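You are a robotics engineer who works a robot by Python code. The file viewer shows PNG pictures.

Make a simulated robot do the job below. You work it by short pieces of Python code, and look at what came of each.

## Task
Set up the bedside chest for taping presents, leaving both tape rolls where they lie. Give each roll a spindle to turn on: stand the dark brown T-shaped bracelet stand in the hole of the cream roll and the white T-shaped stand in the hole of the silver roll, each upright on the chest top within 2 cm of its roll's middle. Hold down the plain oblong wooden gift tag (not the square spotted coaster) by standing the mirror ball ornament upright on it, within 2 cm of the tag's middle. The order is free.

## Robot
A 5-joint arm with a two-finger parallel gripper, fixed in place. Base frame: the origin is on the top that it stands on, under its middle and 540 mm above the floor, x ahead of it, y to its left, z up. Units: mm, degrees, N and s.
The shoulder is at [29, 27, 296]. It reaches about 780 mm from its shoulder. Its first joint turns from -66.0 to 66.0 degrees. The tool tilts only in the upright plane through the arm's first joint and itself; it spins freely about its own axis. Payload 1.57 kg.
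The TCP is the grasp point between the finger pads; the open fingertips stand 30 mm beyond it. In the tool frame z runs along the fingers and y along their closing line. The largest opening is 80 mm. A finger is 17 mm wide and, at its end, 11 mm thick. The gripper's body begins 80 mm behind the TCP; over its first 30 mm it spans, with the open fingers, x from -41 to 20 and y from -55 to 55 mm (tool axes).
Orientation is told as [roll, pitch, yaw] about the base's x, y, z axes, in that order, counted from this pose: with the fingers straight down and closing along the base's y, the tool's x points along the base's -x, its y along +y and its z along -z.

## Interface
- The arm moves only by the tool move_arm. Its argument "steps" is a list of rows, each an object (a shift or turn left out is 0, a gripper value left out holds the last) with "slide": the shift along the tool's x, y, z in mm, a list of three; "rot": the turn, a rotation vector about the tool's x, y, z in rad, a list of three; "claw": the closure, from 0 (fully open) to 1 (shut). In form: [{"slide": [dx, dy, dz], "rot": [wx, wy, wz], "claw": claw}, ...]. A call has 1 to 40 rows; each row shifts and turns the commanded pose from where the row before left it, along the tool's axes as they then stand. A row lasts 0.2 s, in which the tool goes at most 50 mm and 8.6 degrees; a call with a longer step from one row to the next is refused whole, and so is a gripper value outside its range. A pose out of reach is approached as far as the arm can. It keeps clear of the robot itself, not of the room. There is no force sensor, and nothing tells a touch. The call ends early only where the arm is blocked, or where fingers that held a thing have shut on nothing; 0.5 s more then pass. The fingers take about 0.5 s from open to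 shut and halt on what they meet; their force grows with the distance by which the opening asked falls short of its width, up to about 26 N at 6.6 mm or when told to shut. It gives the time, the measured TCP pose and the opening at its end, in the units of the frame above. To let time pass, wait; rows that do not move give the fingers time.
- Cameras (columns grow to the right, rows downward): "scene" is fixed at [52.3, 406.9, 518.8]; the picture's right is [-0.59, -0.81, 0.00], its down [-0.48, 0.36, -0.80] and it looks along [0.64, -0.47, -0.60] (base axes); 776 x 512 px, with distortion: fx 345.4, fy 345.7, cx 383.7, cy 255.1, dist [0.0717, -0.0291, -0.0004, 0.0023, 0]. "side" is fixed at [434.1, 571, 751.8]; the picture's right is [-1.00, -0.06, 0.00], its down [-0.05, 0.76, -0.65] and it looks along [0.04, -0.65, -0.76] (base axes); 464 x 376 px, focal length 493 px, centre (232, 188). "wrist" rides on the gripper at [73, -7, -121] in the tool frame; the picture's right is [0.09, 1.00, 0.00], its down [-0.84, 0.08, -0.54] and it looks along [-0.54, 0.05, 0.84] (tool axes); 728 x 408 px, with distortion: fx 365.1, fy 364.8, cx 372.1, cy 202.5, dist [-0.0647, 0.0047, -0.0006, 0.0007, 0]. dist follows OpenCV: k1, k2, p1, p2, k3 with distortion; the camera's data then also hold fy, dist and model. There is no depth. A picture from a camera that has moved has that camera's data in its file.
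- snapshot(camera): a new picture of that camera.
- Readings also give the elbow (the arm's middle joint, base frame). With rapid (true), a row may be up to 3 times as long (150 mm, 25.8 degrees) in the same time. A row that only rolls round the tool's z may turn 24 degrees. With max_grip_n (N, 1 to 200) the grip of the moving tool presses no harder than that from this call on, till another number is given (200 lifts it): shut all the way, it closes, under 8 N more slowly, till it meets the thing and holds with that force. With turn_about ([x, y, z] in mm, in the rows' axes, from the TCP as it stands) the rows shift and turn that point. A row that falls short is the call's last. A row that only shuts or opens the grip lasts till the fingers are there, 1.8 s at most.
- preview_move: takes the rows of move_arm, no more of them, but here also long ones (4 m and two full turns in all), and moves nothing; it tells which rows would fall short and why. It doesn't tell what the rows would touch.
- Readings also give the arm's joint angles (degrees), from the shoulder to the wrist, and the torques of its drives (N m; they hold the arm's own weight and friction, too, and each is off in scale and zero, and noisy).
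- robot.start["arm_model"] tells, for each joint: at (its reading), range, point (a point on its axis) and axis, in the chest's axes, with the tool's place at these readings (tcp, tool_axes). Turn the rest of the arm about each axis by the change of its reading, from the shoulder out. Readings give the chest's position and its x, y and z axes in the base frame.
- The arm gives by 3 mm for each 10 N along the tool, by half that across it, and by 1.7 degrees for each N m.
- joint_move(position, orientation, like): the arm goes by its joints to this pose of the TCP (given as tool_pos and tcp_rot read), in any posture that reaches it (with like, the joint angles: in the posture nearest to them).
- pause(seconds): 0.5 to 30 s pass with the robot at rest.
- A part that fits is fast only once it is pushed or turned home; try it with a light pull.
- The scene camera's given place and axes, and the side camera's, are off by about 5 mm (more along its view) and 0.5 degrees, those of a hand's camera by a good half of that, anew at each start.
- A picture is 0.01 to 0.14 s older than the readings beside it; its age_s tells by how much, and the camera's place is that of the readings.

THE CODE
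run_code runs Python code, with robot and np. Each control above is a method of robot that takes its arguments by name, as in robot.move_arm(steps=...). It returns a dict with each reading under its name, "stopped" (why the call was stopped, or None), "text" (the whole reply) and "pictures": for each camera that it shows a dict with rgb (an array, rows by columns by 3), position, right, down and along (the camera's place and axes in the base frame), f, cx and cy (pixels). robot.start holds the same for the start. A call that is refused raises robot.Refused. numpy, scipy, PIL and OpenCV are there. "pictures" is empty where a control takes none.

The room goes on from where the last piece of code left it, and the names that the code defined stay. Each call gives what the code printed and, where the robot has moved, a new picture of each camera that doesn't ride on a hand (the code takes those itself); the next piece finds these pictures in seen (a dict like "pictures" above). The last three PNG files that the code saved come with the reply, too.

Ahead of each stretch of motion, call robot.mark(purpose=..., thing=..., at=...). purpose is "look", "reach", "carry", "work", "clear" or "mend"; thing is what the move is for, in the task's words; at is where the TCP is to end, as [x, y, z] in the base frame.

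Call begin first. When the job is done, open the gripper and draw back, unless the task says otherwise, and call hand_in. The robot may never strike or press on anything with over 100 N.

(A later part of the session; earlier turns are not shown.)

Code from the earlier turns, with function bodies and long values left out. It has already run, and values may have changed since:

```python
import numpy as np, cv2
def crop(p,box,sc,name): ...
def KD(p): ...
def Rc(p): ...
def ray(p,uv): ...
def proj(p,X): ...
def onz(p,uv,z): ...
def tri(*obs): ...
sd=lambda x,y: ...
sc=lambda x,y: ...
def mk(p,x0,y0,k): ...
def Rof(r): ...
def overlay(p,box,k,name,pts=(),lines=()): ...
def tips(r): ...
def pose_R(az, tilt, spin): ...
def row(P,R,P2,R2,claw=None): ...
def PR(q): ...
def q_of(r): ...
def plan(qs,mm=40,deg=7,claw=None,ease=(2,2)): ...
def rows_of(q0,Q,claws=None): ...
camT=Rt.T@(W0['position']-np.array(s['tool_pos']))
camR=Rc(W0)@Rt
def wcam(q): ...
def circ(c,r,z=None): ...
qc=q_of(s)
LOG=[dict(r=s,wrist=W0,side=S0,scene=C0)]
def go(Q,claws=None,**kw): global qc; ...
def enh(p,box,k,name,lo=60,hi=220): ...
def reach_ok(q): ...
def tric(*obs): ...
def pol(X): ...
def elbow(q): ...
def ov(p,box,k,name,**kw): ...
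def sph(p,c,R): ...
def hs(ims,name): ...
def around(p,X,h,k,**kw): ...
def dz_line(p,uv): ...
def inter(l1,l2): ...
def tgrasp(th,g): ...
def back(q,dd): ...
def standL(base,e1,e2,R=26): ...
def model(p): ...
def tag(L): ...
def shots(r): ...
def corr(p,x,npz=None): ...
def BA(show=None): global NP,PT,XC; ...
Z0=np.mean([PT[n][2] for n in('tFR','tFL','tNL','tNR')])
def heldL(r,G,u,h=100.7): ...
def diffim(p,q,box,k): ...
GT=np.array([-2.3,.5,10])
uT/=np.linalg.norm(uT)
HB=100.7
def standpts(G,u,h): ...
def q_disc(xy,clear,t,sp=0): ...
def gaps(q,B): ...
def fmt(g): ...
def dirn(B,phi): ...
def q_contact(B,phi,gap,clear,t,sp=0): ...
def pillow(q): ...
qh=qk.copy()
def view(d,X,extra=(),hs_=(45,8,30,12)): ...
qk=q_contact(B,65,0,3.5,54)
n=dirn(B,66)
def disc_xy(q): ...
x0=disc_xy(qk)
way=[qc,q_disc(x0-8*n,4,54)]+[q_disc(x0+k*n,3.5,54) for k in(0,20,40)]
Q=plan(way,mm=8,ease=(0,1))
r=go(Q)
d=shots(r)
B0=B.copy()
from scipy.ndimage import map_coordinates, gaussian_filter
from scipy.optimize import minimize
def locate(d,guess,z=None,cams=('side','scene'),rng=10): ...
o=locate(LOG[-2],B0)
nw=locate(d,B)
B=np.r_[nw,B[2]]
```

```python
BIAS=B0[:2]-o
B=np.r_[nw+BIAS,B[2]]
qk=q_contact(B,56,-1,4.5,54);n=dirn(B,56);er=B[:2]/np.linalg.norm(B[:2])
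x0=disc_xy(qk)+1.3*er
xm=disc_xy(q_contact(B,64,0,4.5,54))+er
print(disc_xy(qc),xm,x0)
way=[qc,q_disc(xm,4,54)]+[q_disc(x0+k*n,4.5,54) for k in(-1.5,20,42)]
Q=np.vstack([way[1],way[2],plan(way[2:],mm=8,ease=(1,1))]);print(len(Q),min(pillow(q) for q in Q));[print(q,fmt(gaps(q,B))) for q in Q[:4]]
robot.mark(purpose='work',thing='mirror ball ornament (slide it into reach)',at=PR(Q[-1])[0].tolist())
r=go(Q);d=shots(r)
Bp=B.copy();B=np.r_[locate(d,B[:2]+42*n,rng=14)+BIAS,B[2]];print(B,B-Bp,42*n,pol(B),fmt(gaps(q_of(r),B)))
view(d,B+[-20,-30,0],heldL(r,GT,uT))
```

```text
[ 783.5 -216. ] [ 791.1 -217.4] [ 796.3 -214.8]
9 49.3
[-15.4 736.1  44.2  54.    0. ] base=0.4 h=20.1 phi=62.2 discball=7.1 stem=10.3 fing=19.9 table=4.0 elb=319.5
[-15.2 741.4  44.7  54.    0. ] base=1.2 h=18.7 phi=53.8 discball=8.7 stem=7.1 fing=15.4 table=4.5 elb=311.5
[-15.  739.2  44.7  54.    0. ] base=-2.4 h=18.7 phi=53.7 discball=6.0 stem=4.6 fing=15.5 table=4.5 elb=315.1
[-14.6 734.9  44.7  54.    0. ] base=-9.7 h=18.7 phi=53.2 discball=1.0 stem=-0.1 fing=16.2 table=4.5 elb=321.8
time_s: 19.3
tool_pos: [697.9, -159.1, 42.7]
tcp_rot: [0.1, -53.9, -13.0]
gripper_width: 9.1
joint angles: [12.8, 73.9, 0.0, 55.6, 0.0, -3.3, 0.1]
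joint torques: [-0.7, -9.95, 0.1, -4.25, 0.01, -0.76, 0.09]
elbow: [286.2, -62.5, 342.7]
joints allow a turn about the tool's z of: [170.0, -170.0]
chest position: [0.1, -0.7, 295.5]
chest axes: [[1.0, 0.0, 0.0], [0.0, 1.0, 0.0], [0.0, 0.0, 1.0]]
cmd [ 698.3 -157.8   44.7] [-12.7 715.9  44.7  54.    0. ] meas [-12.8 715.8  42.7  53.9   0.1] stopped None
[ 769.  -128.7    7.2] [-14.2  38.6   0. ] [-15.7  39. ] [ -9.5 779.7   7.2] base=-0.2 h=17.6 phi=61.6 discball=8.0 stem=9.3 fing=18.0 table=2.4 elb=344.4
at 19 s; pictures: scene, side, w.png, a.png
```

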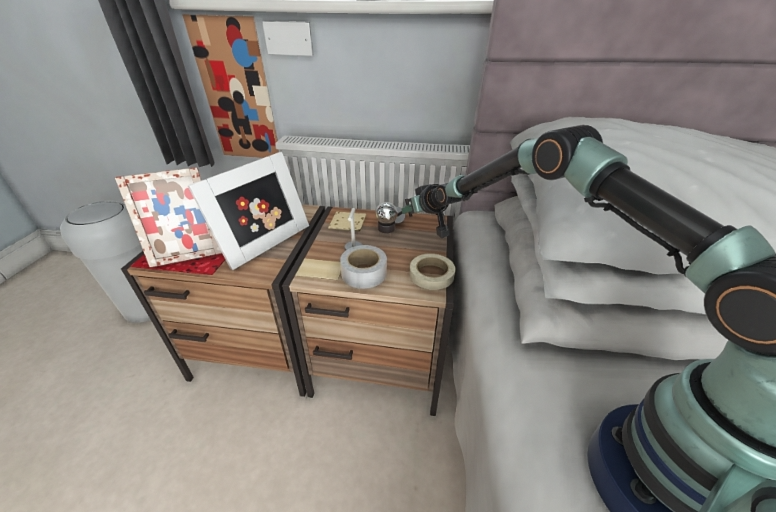

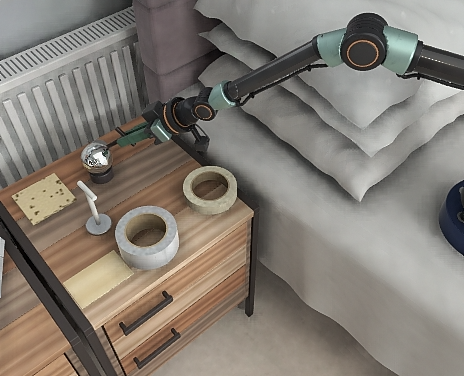

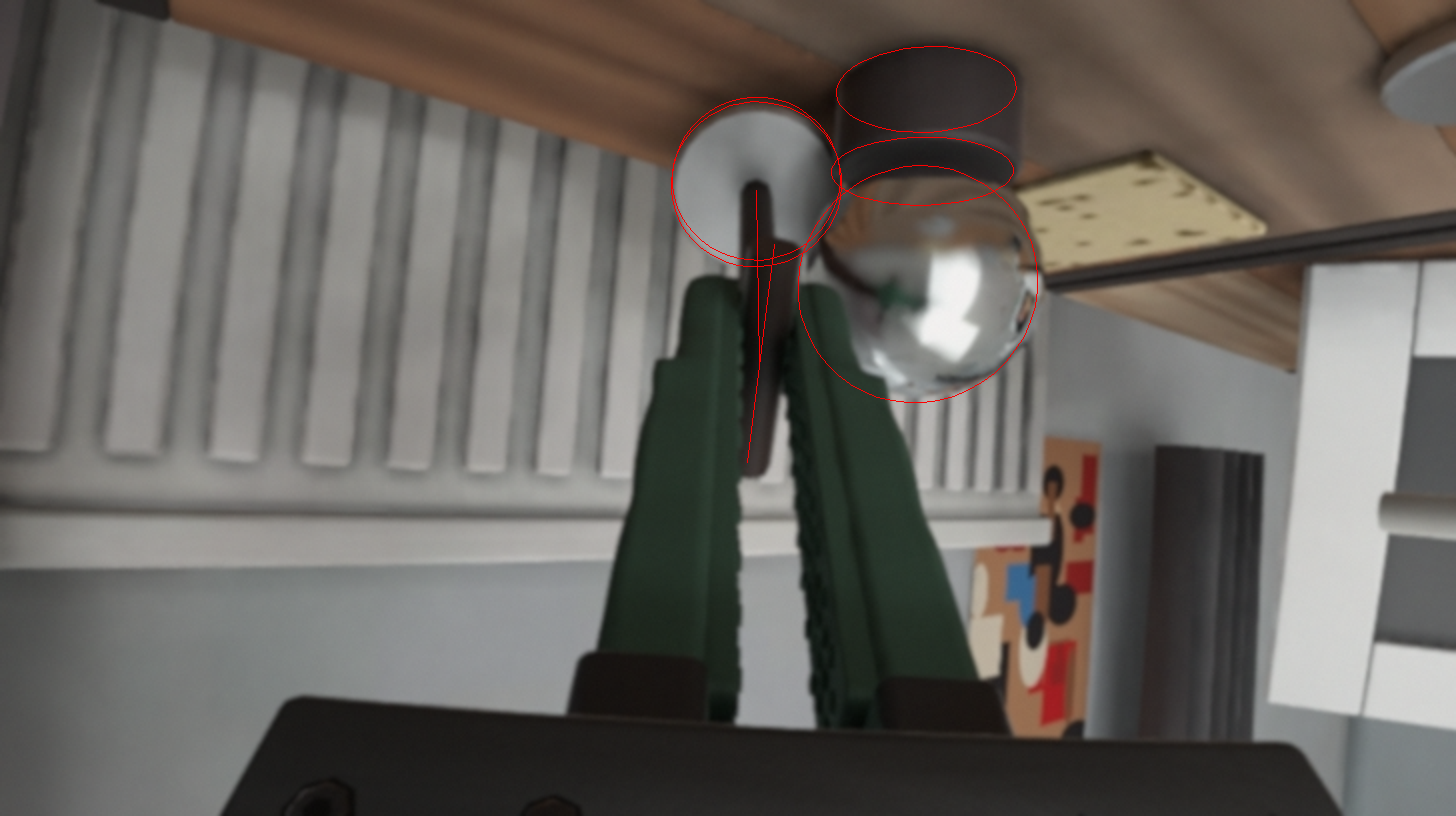

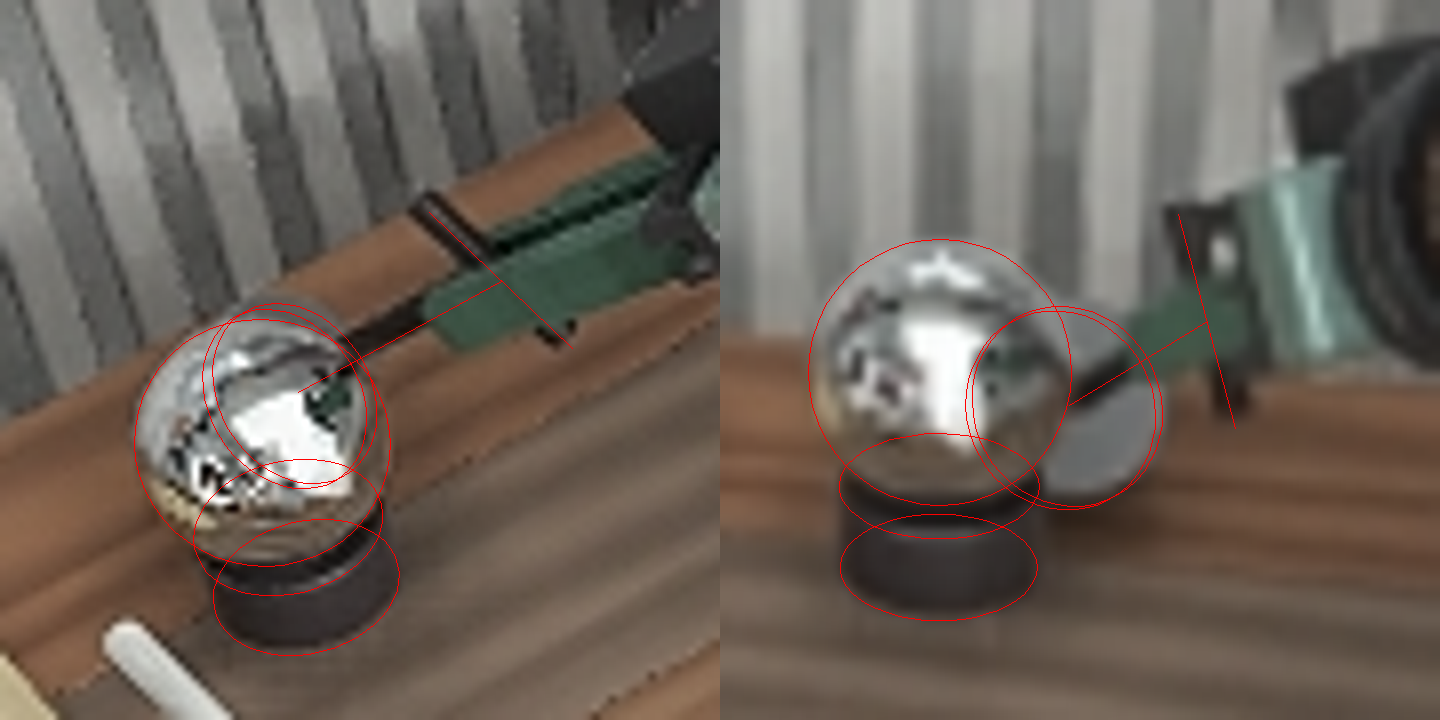

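```python
qk=q_contact(B,53,0,4.5,54);n=dirn(B,53);er=B[:2]/np.linalg.norm(B[:2])
x0=disc_xy(qk)+1.0*er
print(disc_xy(qc),x0)
way=[q_disc(x0+k*n,4.5,54) for k in(0,25,50)]
Q=np.vstack([way[0],plan(way,mm=9,ease=(1,1))]);print(len(Q),min(pillow(q) for q in Q));[print(q,fmt(gaps(q,B))) for q in Q[:2]]
print('camera at end',wcam(Q[-1])['position'])
robot.mark(purpose='work',thing='mirror ball ornament (slide it into reach)',at=PR(Q[-1])[0].tolist())
r=go(Q);d=shots(r)
Bp=B.copy();B=np.r_[locate(d,B[:2]+50*n,rng=14)+BIAS,B[2]];print(B,B-Bp,50*n,pol(B),fmt(gaps(q_of(r),B)))
view(d,B+[-20,-30,0],heldL(r,GT,uT))
def camL(r,w_=21,h_=11,dp=23):
    p=wcam(q_of(r));R=Rc(p);f=lambda *v:p['position']+R.T@np.array(v,float)
    return [[f(sg*w_,a_,b_) for a_,b_ in((h_,0),(h_,-dp),(-h_,-dp),(-h_,0),(h_,0))] for sg in(1,-1)]
X=wcam(q_of(r))['position']
hs([around(d['side'],X,35,10,lines=camL(r)),around(d['scene'],X,25,14,lines=camL(r))],'b.png')
```

```text
[ 780.6 -175.8] [ 786.2 -175.4]
8 67.4
[-12.6 721.3  44.7  54.    0. ] base=0.6 h=17.8 phi=51.8 discball=8.7 stem=5.3 fing=13.8 table=4.5 elb=339.7
[-12.4 718.6  44.7  54.    0. ] base=-3.6 h=17.8 phi=51.9 discball=5.6 stem=2.6 fing=14.2 table=4.5 elb=342.8
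camera at end [538.8 -99.   57.1]
time_s: 21.1
tool_pos: [679.2, -117.6, 43.8]
tcp_rot: [0.4, -53.6, -10.2]
gripper_width: 9.1
joint angles: [9.8, 67.9, 0.0, 67.7, 0.0, -9.2, 0.2]
joint torques: [-0.18, -9.43, 0.1, -4.24, 0.02, -0.76, 0.06]
elbow: [283.5, -49.6, 372.5]
joints allow a turn about the tool's z of: [170.0, -170.0]
chest position: [0.1, -0.7, 295.5]
chest axes: [[1.0, 0.0, 0.0], [0.0, 1.0, 0.0], [0.0, 0.0, 1.0]]
cmd [ 680.  -117.3   44.7] [ -9.8 690.   44.7  54.    0. ] meas [ -9.8 689.3  43.8  53.6   0.2] stopped None
[749.2 -82.5   7.2] [-19.7  46.2   0. ] [-23.1  44.4] [ -6.3 753.7   7.2] base=0.2 h=19.3 phi=62.4 discball=7.6 stem=10.3 fing=19.4 table=3.2 elb=370.9
at 21 s; pictures: scene, side, w.png, a.png, b.png
```

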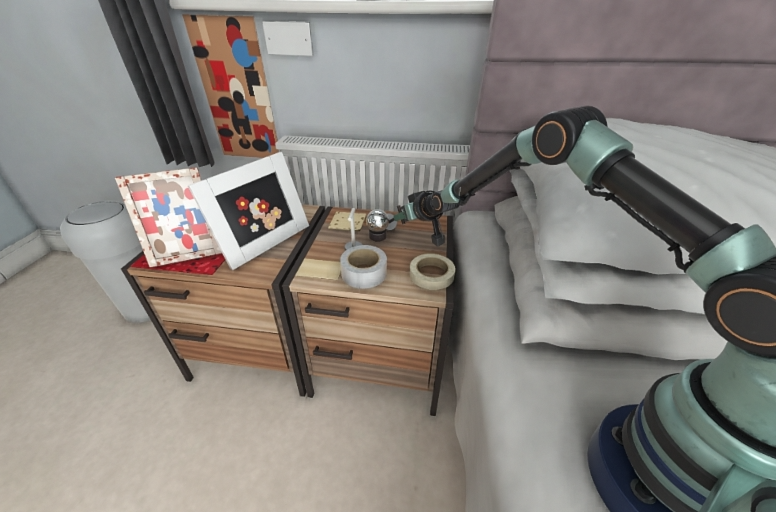

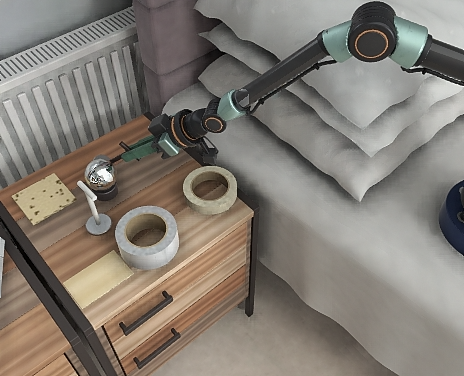

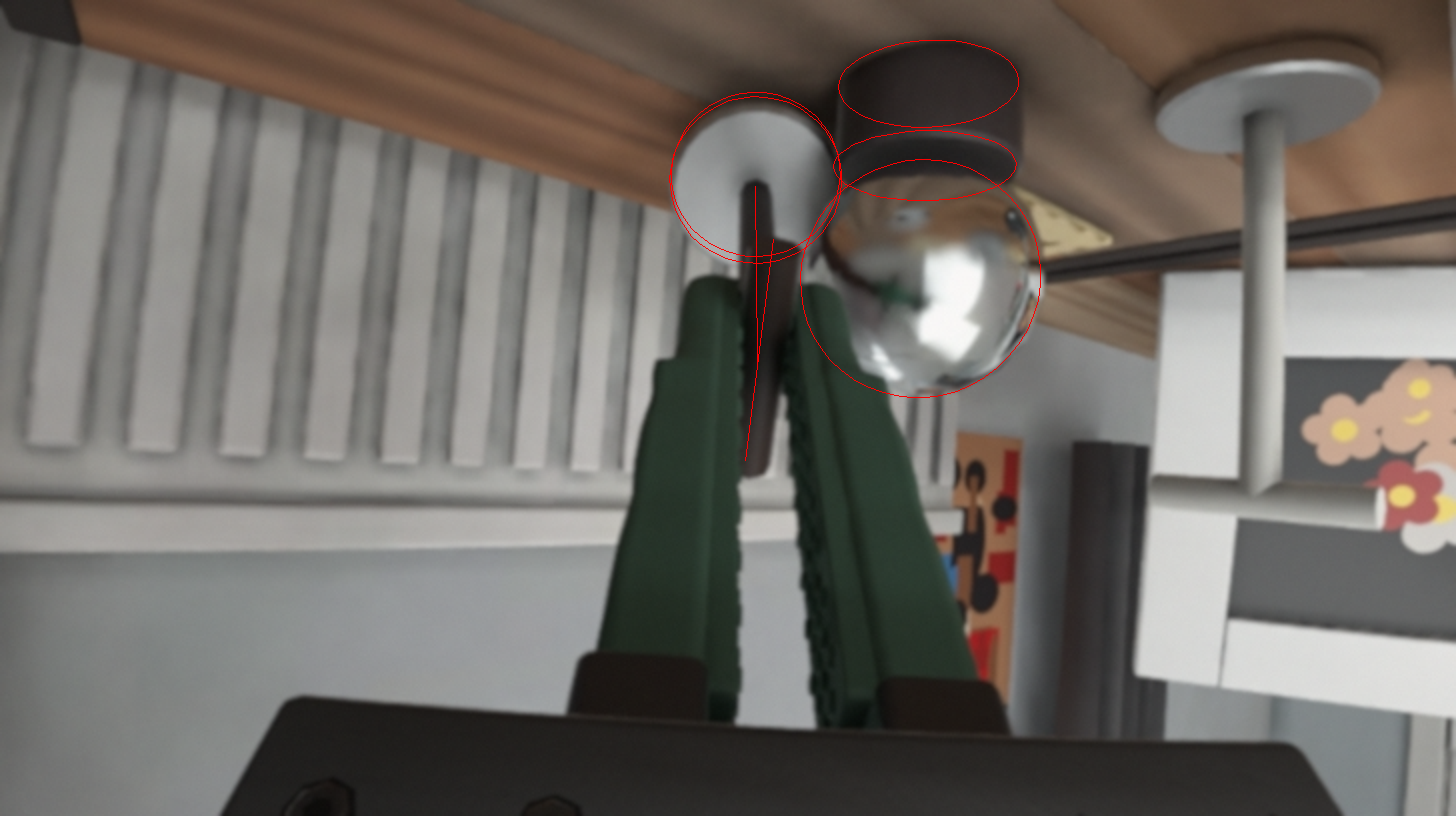

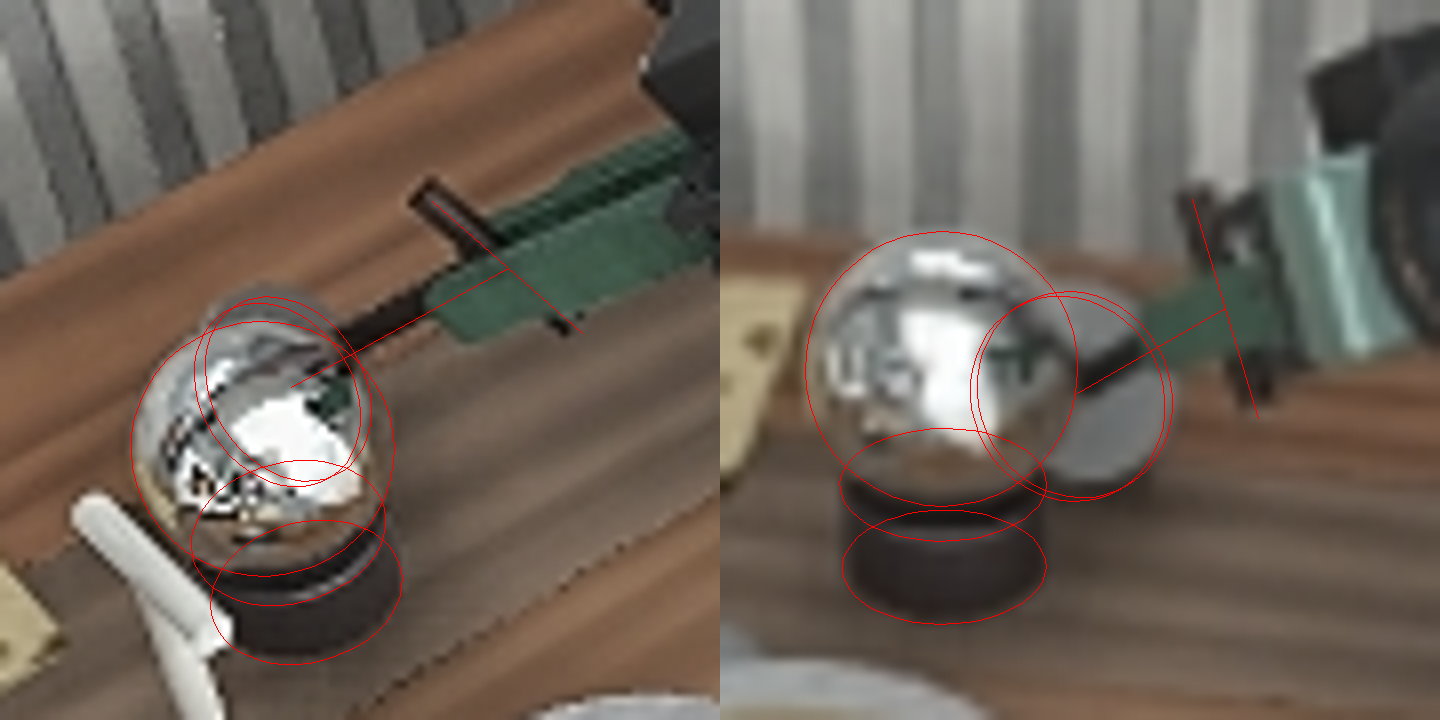

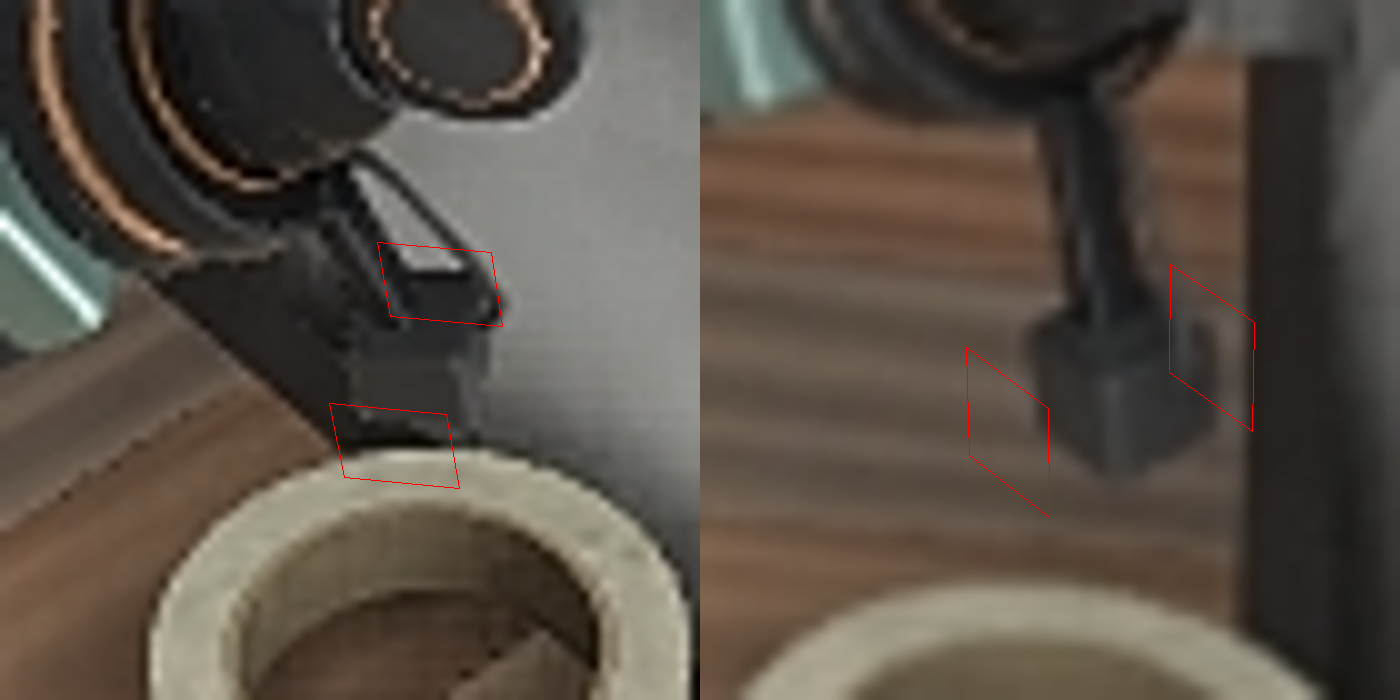

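```python
tU=np.degrees(np.arctan2(uT[0],uT[2]))
CR=PT['cream'].copy()
qabove=q_disc(CR[:2]+[-1,.2],42,tU)
Q=plan([qc,qc+[-1.5,-8,16,-3,0],(-11.2,615,103,28,0),qabove],mm=30,deg=7.5,ease=(2,2))
for q in Q:print(q,fmt(gaps(q,B)),pillow(q))
assert min(min(gaps(q,B)[k] for k in('base','discball','stem')) for q in Q)>3
robot.mark(purpose='carry',thing='dark brown T-shaped bracelet stand',at=PR(qabove)[0].tolist())
r=go(Q);d=shots(r)
view(d,CR+[0,0,25],heldL(r,GT,uT)+[circ(CR,38),circ(CR,56.5)],(50,7,35,10))
```

```text
[-10.4 688.1  49.7  53.3   0. ] base=6.2 h=24.7 phi=71.7 discball=8.2 stem=16.7 fing=27.0 table=8.6 elb=376.3 79.2
[-11.3 681.6  61.2  50.9   0. ] base=17.3 h=29.6 phi=85.6 discball=11.1 stem=28.5 fing=43.3 table=17.4 elb=390.1 82.5
[-11.3 663.5  79.9  44.3   0. ] base=26.2 h=41.9 phi=120.5 discball=9.0 stem=30.7 fing=63.9 table=29.3 elb=414.8 99.8
[-11.3 644.3  93.5  37.7   0. ] base=43.0 h=53.4 phi=141.3 discball=21.0 stem=42.8 fing=84.1 table=37.4 elb=431.8 116.9
[-11.2 624.4 101.8  31.    0. ] base=61.3 h=59.8 phi=150.0 discball=41.8 stem=63.5 fing=103.3 table=41.6 elb=442.3 131.6
[-11.1 603.2 103.2  24.3   0. ] base=81.5 h=56.5 phi=155.8 discball=67.4 stem=89.3 fing=121.4 table=40.4 elb=447.5 139.1
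[-10.9 580.8 103.4  17.7   0. ] base=107.4 h=50.9 phi=162.3 discball=96.8 stem=118.8 fing=141.6 table=39.5 elb=450.7 145.1
[-10.6 557.2 103.6  11.    0. ] base=138.0 h=45.9 phi=166.8 discball=129.3 stem=151.0 fing=164.2 table=40.0 elb=452.8 150.0
[-10.3 540.9 103.6   6.6   0. ] base=160.5 h=43.2 phi=169.5 discball=152.4 stem=173.8 fing=180.6 table=41.2 elb=453.7 152.5
[-10.2 532.6 103.6   4.4   0. ] base=172.1 h=42.0 phi=170.8 discball=164.1 stem=181.1 fing=189.1 table=42.0 elb=454.1 153.6
time_s: 23.6
tool_pos: [523.5, -92.8, 104.8]
tcp_rot: [0.0, -4.2, -10.0]
gripper_width: 9.1
joint angles: [10.0, 47.1, 0.0, 73.9, 0.0, 54.7, 0.1]
joint torques: [-0.37, -8.39, 0.15, -3.37, 0.03, -0.16, 0.08]
elbow: [241.1, -42.8, 455.8]
joints allow a turn about the tool's z of: [170.0, -170.0]
chest position: [0.1, -0.7, 295.5]
chest axes: [[1.0, 0.0, 0.0], [0.0, 1.0, 0.0], [0.0, 0.0, 1.0]]
cmd [524.2 -93.9 103.6] [-10.2 532.6 103.6   4.4   0. ] meas [-10.1 531.7 104.8   4.2  -0.1] stopped None
at 24 s; pictures: scene, side, w.png, a.png
```

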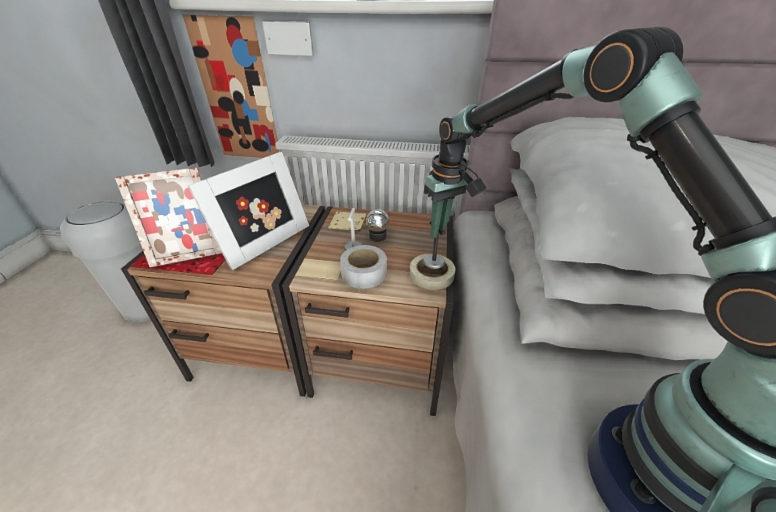

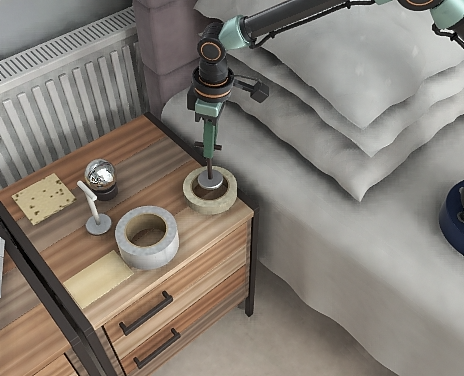

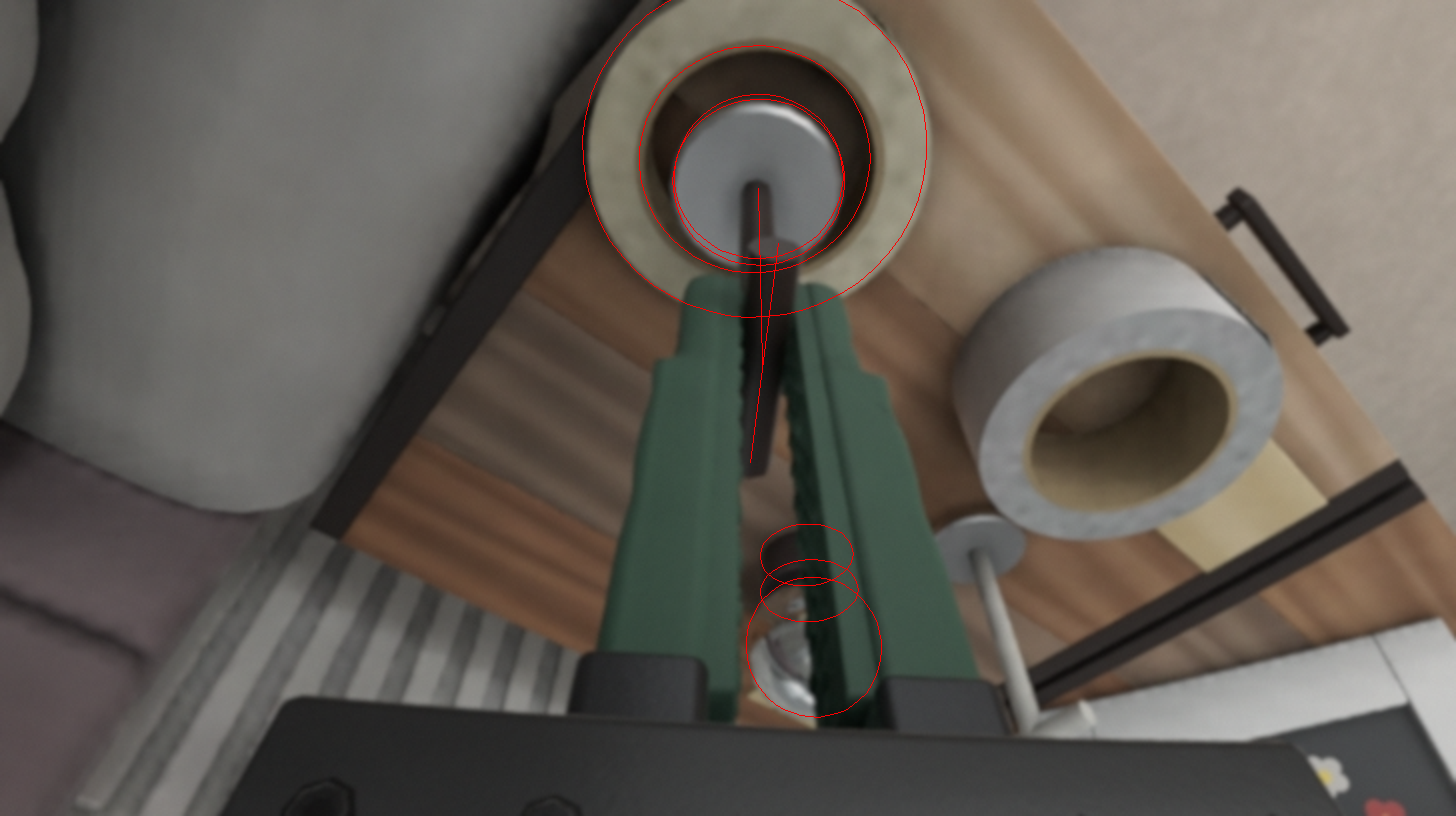

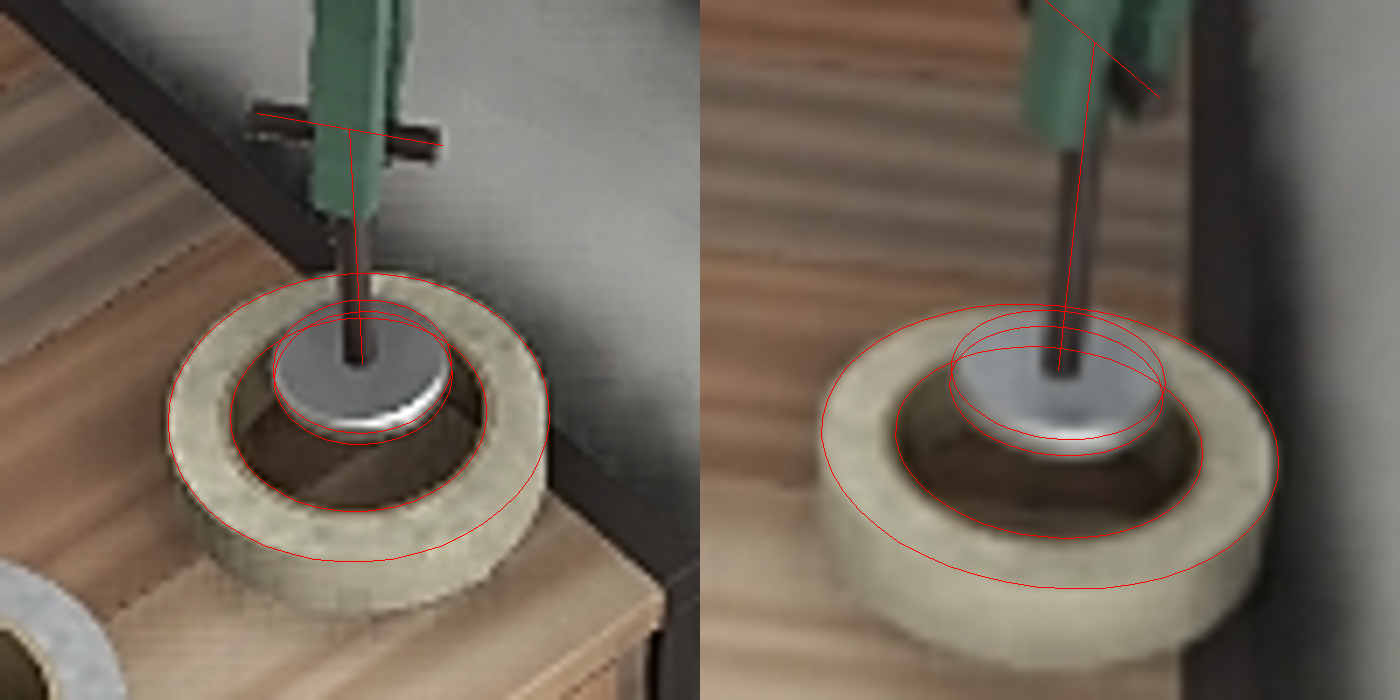

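```python
rg=[L['r'] for L in LOG if abs(L['r']['time_s']-11.2)<.1][0];print('table gap at grasp',gaps(q_of(rg),B)['table'])
qd=q_disc(CR[:2]+[-1,.4],-.3,tU)
robot.mark(purpose='carry',thing='dark brown T-shaped bracelet stand',at=PR(qd)[0].tolist())
r=go(plan([qc,qd],mm=15,ease=(1,3)));d=shots(r)
view(d,CR+[0,0,25],heldL(r,GT,uT)+[circ(CR,38),circ(CR,56.5)],(50,7,35,10))
```

```text
table gap at grasp 0.15242652609818919
time_s: 24.8
tool_pos: [525.1, -92.6, 62.8]
tcp_rot: [0.0, -4.4, -10.1]
gripper_width: 9.1
joint angles: [10.0, 51.9, 0.0, 74.1, 0.0, 49.6, 0.1]
joint torques: [0.71, -5.75, 0.05, -2.12, 0.01, -0.46, 0.0]
elbow: [253.6, -46.4, 437.1]
joints allow a turn about the tool's z of: [170.0, -170.0]
chest position: [0.1, -0.7, 295.5]
chest axes: [[1.0, 0.0, 0.0001], [0.0, 1.0, 0.0], [-0.0001, 0.0, 1.0]]
cmd [524.2 -93.7  61.3] [-10.1 532.5  61.3   4.4   0. ] meas [-10.  533.2  62.8   4.4   0.1] stopped None
at 25 s; pictures: scene, side, w.png, a.png
```

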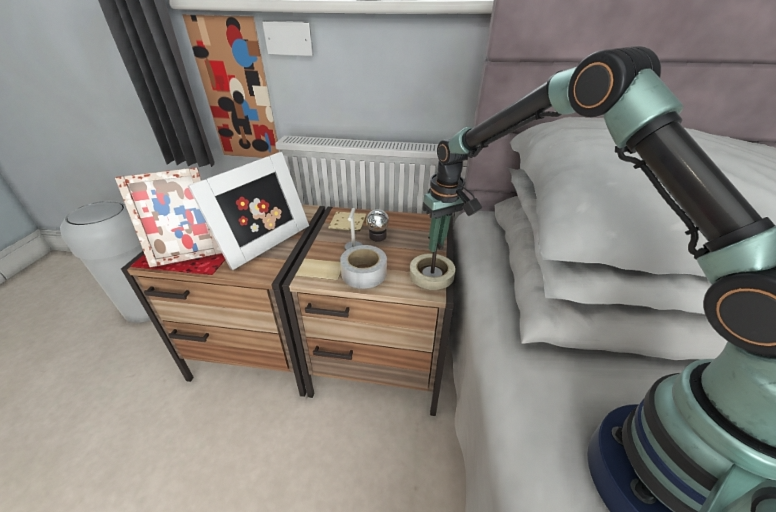

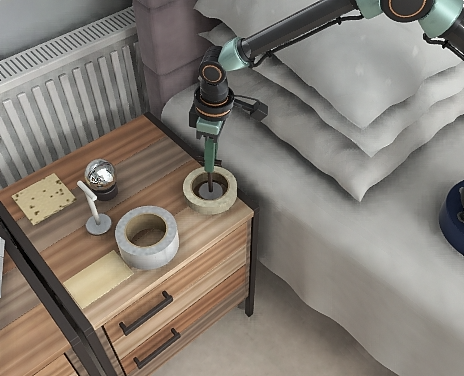

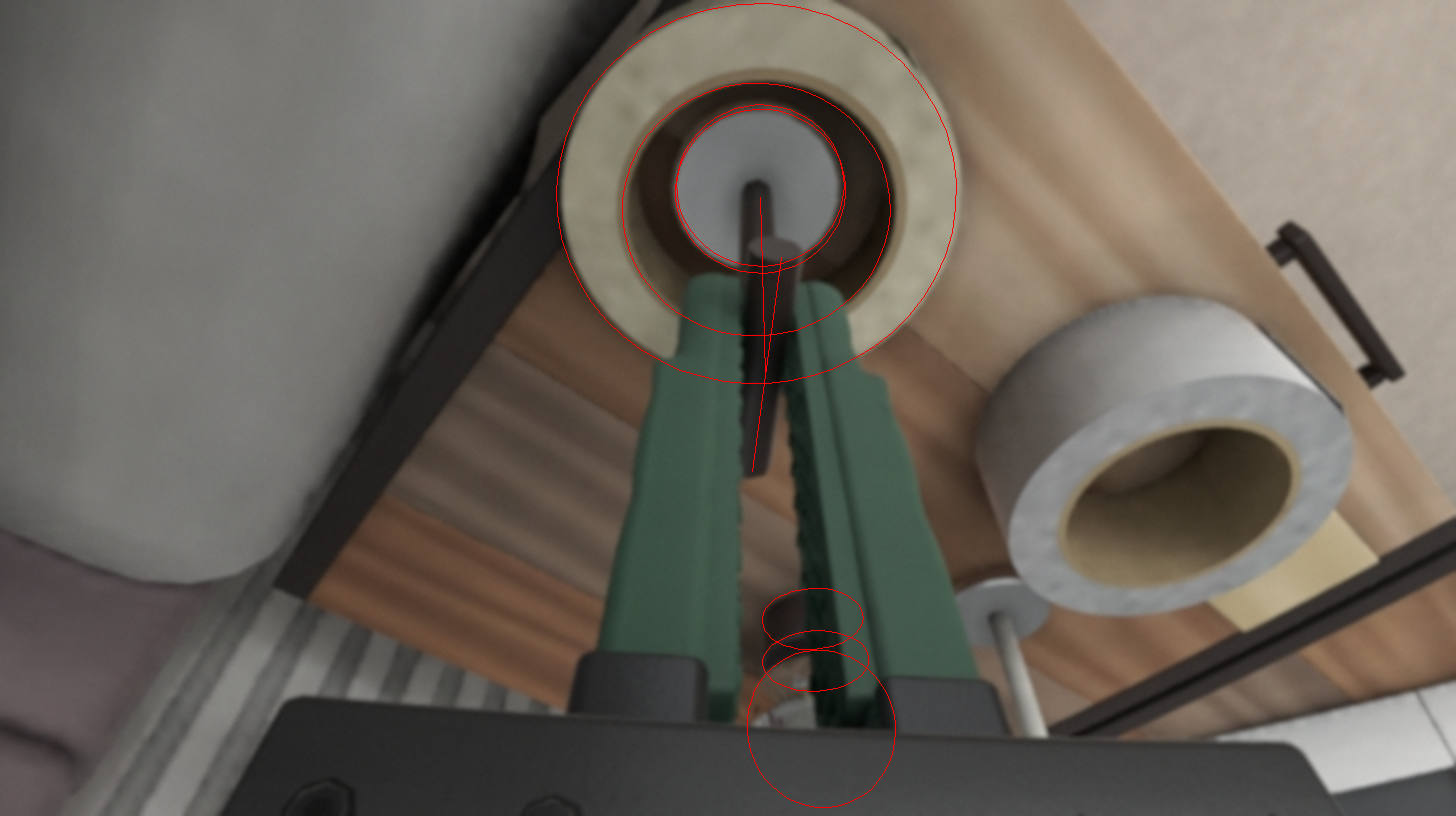

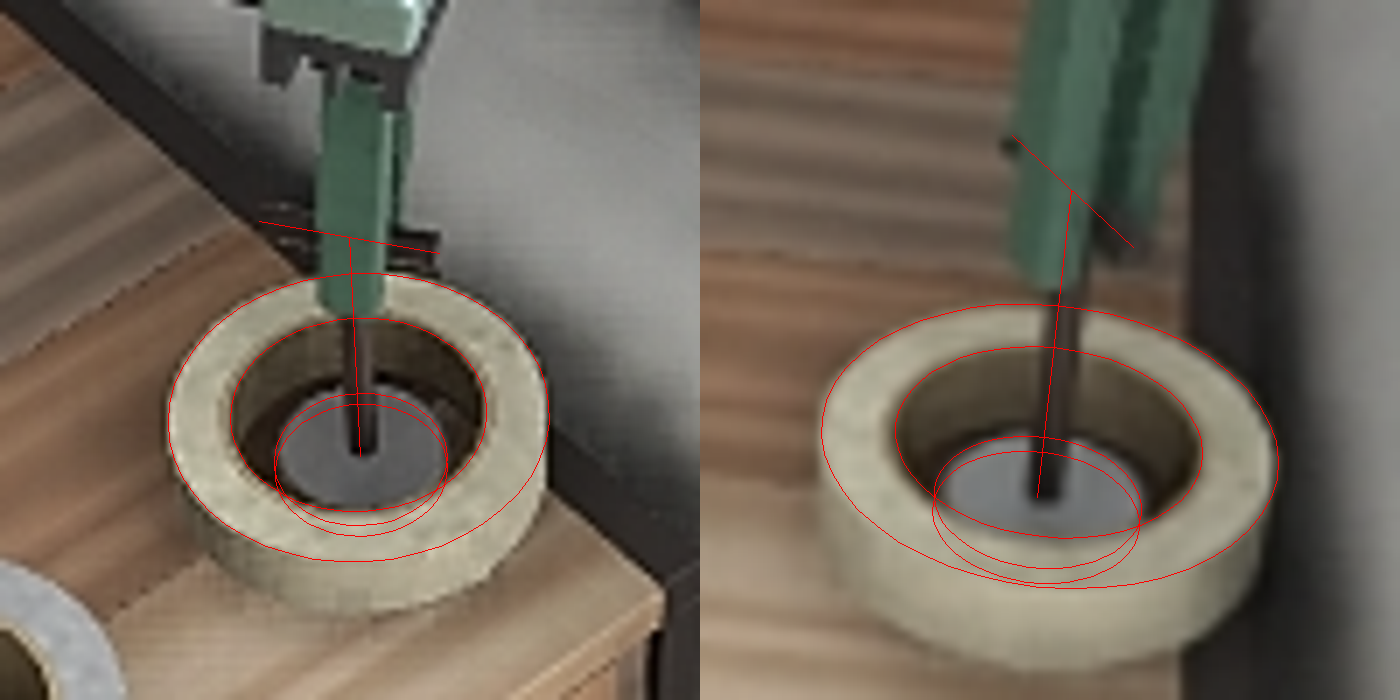

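```python
BR=np.r_[disc_xy(q_of(r)),Z0];erB=np.r_[BR[:2]/np.linalg.norm(BR[:2]),0]
def box(x,y,z,st=5):
    g=np.stack(np.meshgrid(*[np.linspace(a_,b_,max(2,int((b_-a_)/st)+1)) for a_,b_ in(x,y,z)],indexing='ij'),-1);m=np.ones(g.shape[:3],bool);m[1:-1,1:-1,1:-1]=False;return g[m]
def cyl(rad,z0,z1): return np.vstack([circ((0,0,z),rad) for z in np.arange(z0,z1+1,5)])
def hand(w_):
    f=np.vstack([box((-9,9),(w_/2,w_/2+12),(5,30),4),box((-10,10),(w_/2,w_/2+17),(-80,5),4)])
    cam=np.vstack([camT+box((-13,13),(-13,13),(-28,3),4)@camR,box((40,88),(-13,3),(-156,-130))])
    return dict(fing=np.vstack([f,f*[1,-1,1]]),body=np.vstack([box((-41,20),(-56,56),(-125,-80)),cyl(41,-152,-115),cyl(28,-240,-150)]),cam=cam)
def dseg(X,a_,b_,rad):
    a_=np.array(a_,float);v=np.array(b_)-a_;t=np.clip((X-a_)@v/(v@v),0,1);return np.linalg.norm(X-a_-t[:,None]*v,axis=1)-rad
def dring(X,c_,ri,ro,top):
    rr=np.hypot(*(X-c_)[:,:2].T);dr=np.maximum(rr-ro,ri-rr);dz=X[:,2]-top;return np.where((dr<0)&(dz<0),np.maximum(dr,dz),np.hypot(np.maximum(dr,0),np.maximum(dz,0)))
def dstand(X,e1,e2):
    m=(e1+e2)/2;return np.minimum.reduce([dseg(X,e1,e2,5),dseg(X,m,np.r_[m[:2],Z0],5),dring(X,m,-1,27,Z0+7)])
OBST={'brown':lambda X:dstand(X,BR+[0,0,HB]+26*erB,BR+[0,0,HB]-26*erB),'white':lambda X:dstand(X,PT['wnear'],PT['wfar']),
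'silver':lambda X:dring(X,PT['silver'],38,58,PT['silver'][2]),'cream':lambda X:dring(X,CR,38,57,CR[2]),
'ball':lambda X:np.minimum(np.linalg.norm(X-B,axis=1)-32.3,dring(X,B,-1,25,Z0+24)),'table':lambda X:X[:,2]-Z0}
def clear(Q,w_,held=None,skip=(),q0=None,lim=40):
    H=hand(w_);best={}
    if held is not None:H['held']=held
    Q=np.vstack([qc if q0 is None else q0,Q])
    for u in np.arange(0,len(Q)-.99,.25):
        i=min(int(u),len(Q)-2);P,R=PR(Q[i]+(u-i)*(Q[i+1]-Q[i]))
        for hn,pts in H.items():
            X=P+pts@R.T
            for on,f in OBST.items():
                if on in skip or (hn,on) in skip:continue
                v=f(X).min()
                if v<best.get((hn,on),(lim,))[0]:best[hn,on]=(round(float(v),1),float(u))
    return best
def q_at(X,g,t,sp=0): return back(np.r_[pol(X),t,sp],g)
TG=(PT['tagNR']+PT['tagFL'])/2;print(TG,pol(TG))
for t in(52,54,56):
  for sp in(0,12):
    q=q_at(B,14,t,sp);q2=q_at(np.r_[TG[:2],B[2]+3],14,t,sp);print(t,sp,elbow(q)[::2],pillow(q),clear([q],80,q0=q),'\n   ',clear([q2],80,q0=q2))
```

```text
[714.3 124.  -46.2] [  9.8 725.  -46.2]
52 0 (array([299.3, 276.4]), np.float64(553.3)) 52.7 {('fing', 'white'): (23.6, 0.0), ('fing', 'ball'): (7.7, 0.0), ('fing', 'table'): (39.1, 0.0), ('cam', 'brown'): (16.7, 0.0)} 
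    {('fing', 'silver'): (19.8, 0.0), ('cam', 'silver'): (29.5, 0.0)}
52 12 (array([299.3, 276.4]), np.float64(553.3)) 52.7 {('fing', 'white'): (22.8, 0.0), ('fing', 'ball'): (7.7, 0.0), ('fing', 'table'): (30.8, 1.0), ('cam', 'brown'): (30.4, 0.0), ('cam', 'silver'): (39.4, 1.0)} 
    {('fing', 'silver'): (8.6, 0.0), ('fing', 'table'): (33.8, 1.0), ('cam', 'silver'): (37.3, 0.0)}
54 0 (array([299.6, 280.3]), np.float64(550.4)) 55.7 {('fing', 'white'): (23.6, 0.0), ('fing', 'ball'): (7.7, 0.0), ('fing', 'table'): (39.4, 1.0), ('cam', 'brown'): (17.4, 0.0), ('cam', 'cream'): (38.6, 0.0)} 
    {('fing', 'silver'): (19.1, 1.0), ('cam', 'silver'): (25.6, 1.0)}
54 12 (array([299.6, 280.3]), np.float64(550.4)) 55.7 {('fing', 'white'): (22.8, 0.0), ('fing', 'ball'): (7.7, 0.0), ('fing', 'table'): (30.8, 0.0), ('cam', 'brown'): (31.3, 1.0), ('cam', 'silver'): (36.8, 0.0), ('cam', 'cream'): (38.4, 0.0)} 
    {('fing', 'silver'): (8.0, 1.0), ('fing', 'table'): (33.8, 0.0), ('cam', 'silver'): (34.6, 0.0)}
56 0 (array([299.7, 282.5]), np.float64(547.9)) 57.4 {('fing', 'white'): (23.7, 1.0), ('fing', 'ball'): (7.7, 0.0), ('fing', 'table'): (39.7, 1.0), ('body', 'brown'): (37.7, 1.0), ('cam', 'brown'): (19.9, 0.0), ('cam', 'cream'): (32.5, 0.0)} 
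    {('fing', 'silver'): (18.4, 1.0), ('cam', 'silver'): (22.1, 1.0)}
56 12 (array([299.7, 282.5]), np.float64(547.9)) 57.4 {('fing', 'white'): (22.8, 0.0), ('fing', 'ball'): (7.7, 0.0), ('fing', 'table'): (30.9, 1.0), ('body', 'brown'): (37.6, 1.0), ('cam', 'brown'): (33.2, 0.0), ('cam', 'silver'): (34.8, 0.0), ('cam', 'cream'): (32.5, 1.0)} 
    {('fing', 'silver'): (7.2, 1.0), ('fing', 'table'): (33.9, 1.0), ('cam', 'silver'): (32.4, 1.0)}
at 25 s; pictures: none, as the robot has not moved
```

```python
qB=q_at(B,14,54)
qpre=qB+[0,-22,50,-5,0]
qup=qc+[0,-1,34,0,0]
Q=plan([qc,qup,(-8.3,620,110,24,0),qpre],mm=32,deg=7.5,ease=(1,2))
c_=clear(Q,40);c2=clear(Q[2:],80,q0=Q[1]);print(len(Q),c_,c2,min(pillow(q) for q in Q));print(clear(plan([qpre,qB],mm=15),80,q0=qpre))
assert min(v[0] for v in list(c_.values())+list(c2.values()))>10
robot.mark(purpose='clear',thing='dark brown T-shaped bracelet stand',at=PR(qc)[0].tolist())
r=go([qc],[.5])
robot.mark(purpose='reach',thing='mirror ball ornament',at=PR(qpre)[0].tolist())
r=go(Q,[0]*len(Q));d=shots(r)
print(locate(d,B)+BIAS,B)
view(d,B,tips(r))
```

```text
10 {('fing', 'brown'): (13.2, 0.0), ('fing', 'ball'): (8.7, 10.0), ('fing', 'white'): (35.6, 10.0), ('cam', 'brown'): (27.6, 10.0)} {('fing', 'brown'): (36.9, 1.25), ('fing', 'white'): (17.8, 8.0), ('fing', 'ball'): (21.4, 8.0), ('cam', 'brown'): (27.6, 8.0)} 106.3
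{('fing', 'white'): (17.8, 0.0), ('fing', 'ball'): (7.7, 3.75), ('cam', 'brown'): (9.7, 2.75), ('cam', 'cream'): (38.6, 6.0), ('fing', 'table'): (39.4, 6.0)}
Traceback (most recent call last):
  File "code35", line 7, in <module>
    assert min(v[0] for v in list(c_.values())+list(c2.values()))>10
           ^^^^^^^^^^^^^^^^^^^^^^^^^^^^^^^^^^^^^^^^^^^^^^^^^^^^^^^^^
AssertionError
at 25 s; pictures: none, as the robot has not moved
```

```python
qpre=qB+[0,-8,48,-3,0]
Q=plan([qc,qup,(-8.3,625,110,25,0),qpre],mm=32,deg=7.5,ease=(1,2))
c_=clear(Q[:3],40);c2=clear(Q[2:],80,q0=Q[1]);print(len(Q),c_,c2,min(pillow(q) for q in Q));print(clear(plan([qpre,qB],mm=15),80,q0=qpre))
assert min(v[0] for v in list(c_.values())+list(c2.values()))>10
robot.mark(purpose='clear',thing='dark brown T-shaped bracelet stand',at=PR(qc)[0].tolist())
r=go([qc],[.5])
robot.mark(purpose='reach',thing='mirror ball ornament',at=PR(qpre)[0].tolist())
r=go(Q,[0]*len(Q));d=shots(r)
print(locate(d,B)+BIAS,B)
view(d,B,tips(r))
```

```text
10 {('fing', 'brown'): (13.2, 0.0)} {('fing', 'brown'): (37.0, 1.0), ('fing', 'white'): (14.0, 8.0), ('fing', 'ball'): (17.9, 8.0), ('cam', 'brown'): (22.1, 8.0)} 94.5
{('fing', 'white'): (13.2, 1.5), ('fing', 'ball'): (7.7, 3.75), ('cam', 'brown'): (10.9, 2.5), ('cam', 'cream'): (38.6, 6.0), ('fing', 'table'): (39.4, 6.0)}
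time_s: 26.0
tool_pos: [523.5, -92.8, 59.6]
tcp_rot: [0.0, -4.4, -10.1]
gripper_width: 40.0
joint angles: [10.1, 52.0, 0.0, 74.4, 0.0, 49.1, 0.0]
joint torques: [0.14, -8.33, 0.12, -3.17, 0.0, -0.14, 0.01]
elbow: [253.6, -46.4, 437.1]
joints allow a turn about the tool's z of: [170.0, -170.0]
chest position: [0.1, -0.7, 295.5]
chest axes: [[1.0, 0.0, 0.0], [0.0, 1.0, 0.0], [0.0, 0.0, 1.0]]
cmd [524.2 -93.7  61.3] [-10.1 532.5  61.3   4.4   0. ] meas [-10.1 531.7  59.6   4.4   0. ] stopped None
time_s: 28.5
tool_pos: [729.8, -80.8, 64.3]
tcp_rot: [0.1, -50.9, -6.4]
gripper_width: 80.0
joint angles: [6.3, 75.8, 0.0, 45.3, 0.0, 8.1, 0.1]
joint torques: [0.25, -9.41, 0.11, -4.09, 0.03, -0.78, 0.01]
elbow: [292.9, -32.8, 336.4]
joints allow a turn about the tool's z of: [170.0, -170.0]
chest position: [0.1, -0.7, 295.5]
chest axes: [[1.0, 0.0, 0.0], [0.0, 1.0, 0.0], [0.0, 0.0, 1.0]]
cmd [730.  -80.4  63.4] [ -6.3 734.4  63.4  51.    0. ] meas [ -6.3 734.3  64.3  50.9   0.1] stopped None
[749.2 -82.6] [749.2 -82.5   7.2]
at 28 s; pictures: scene, side, w.png, a.png
```

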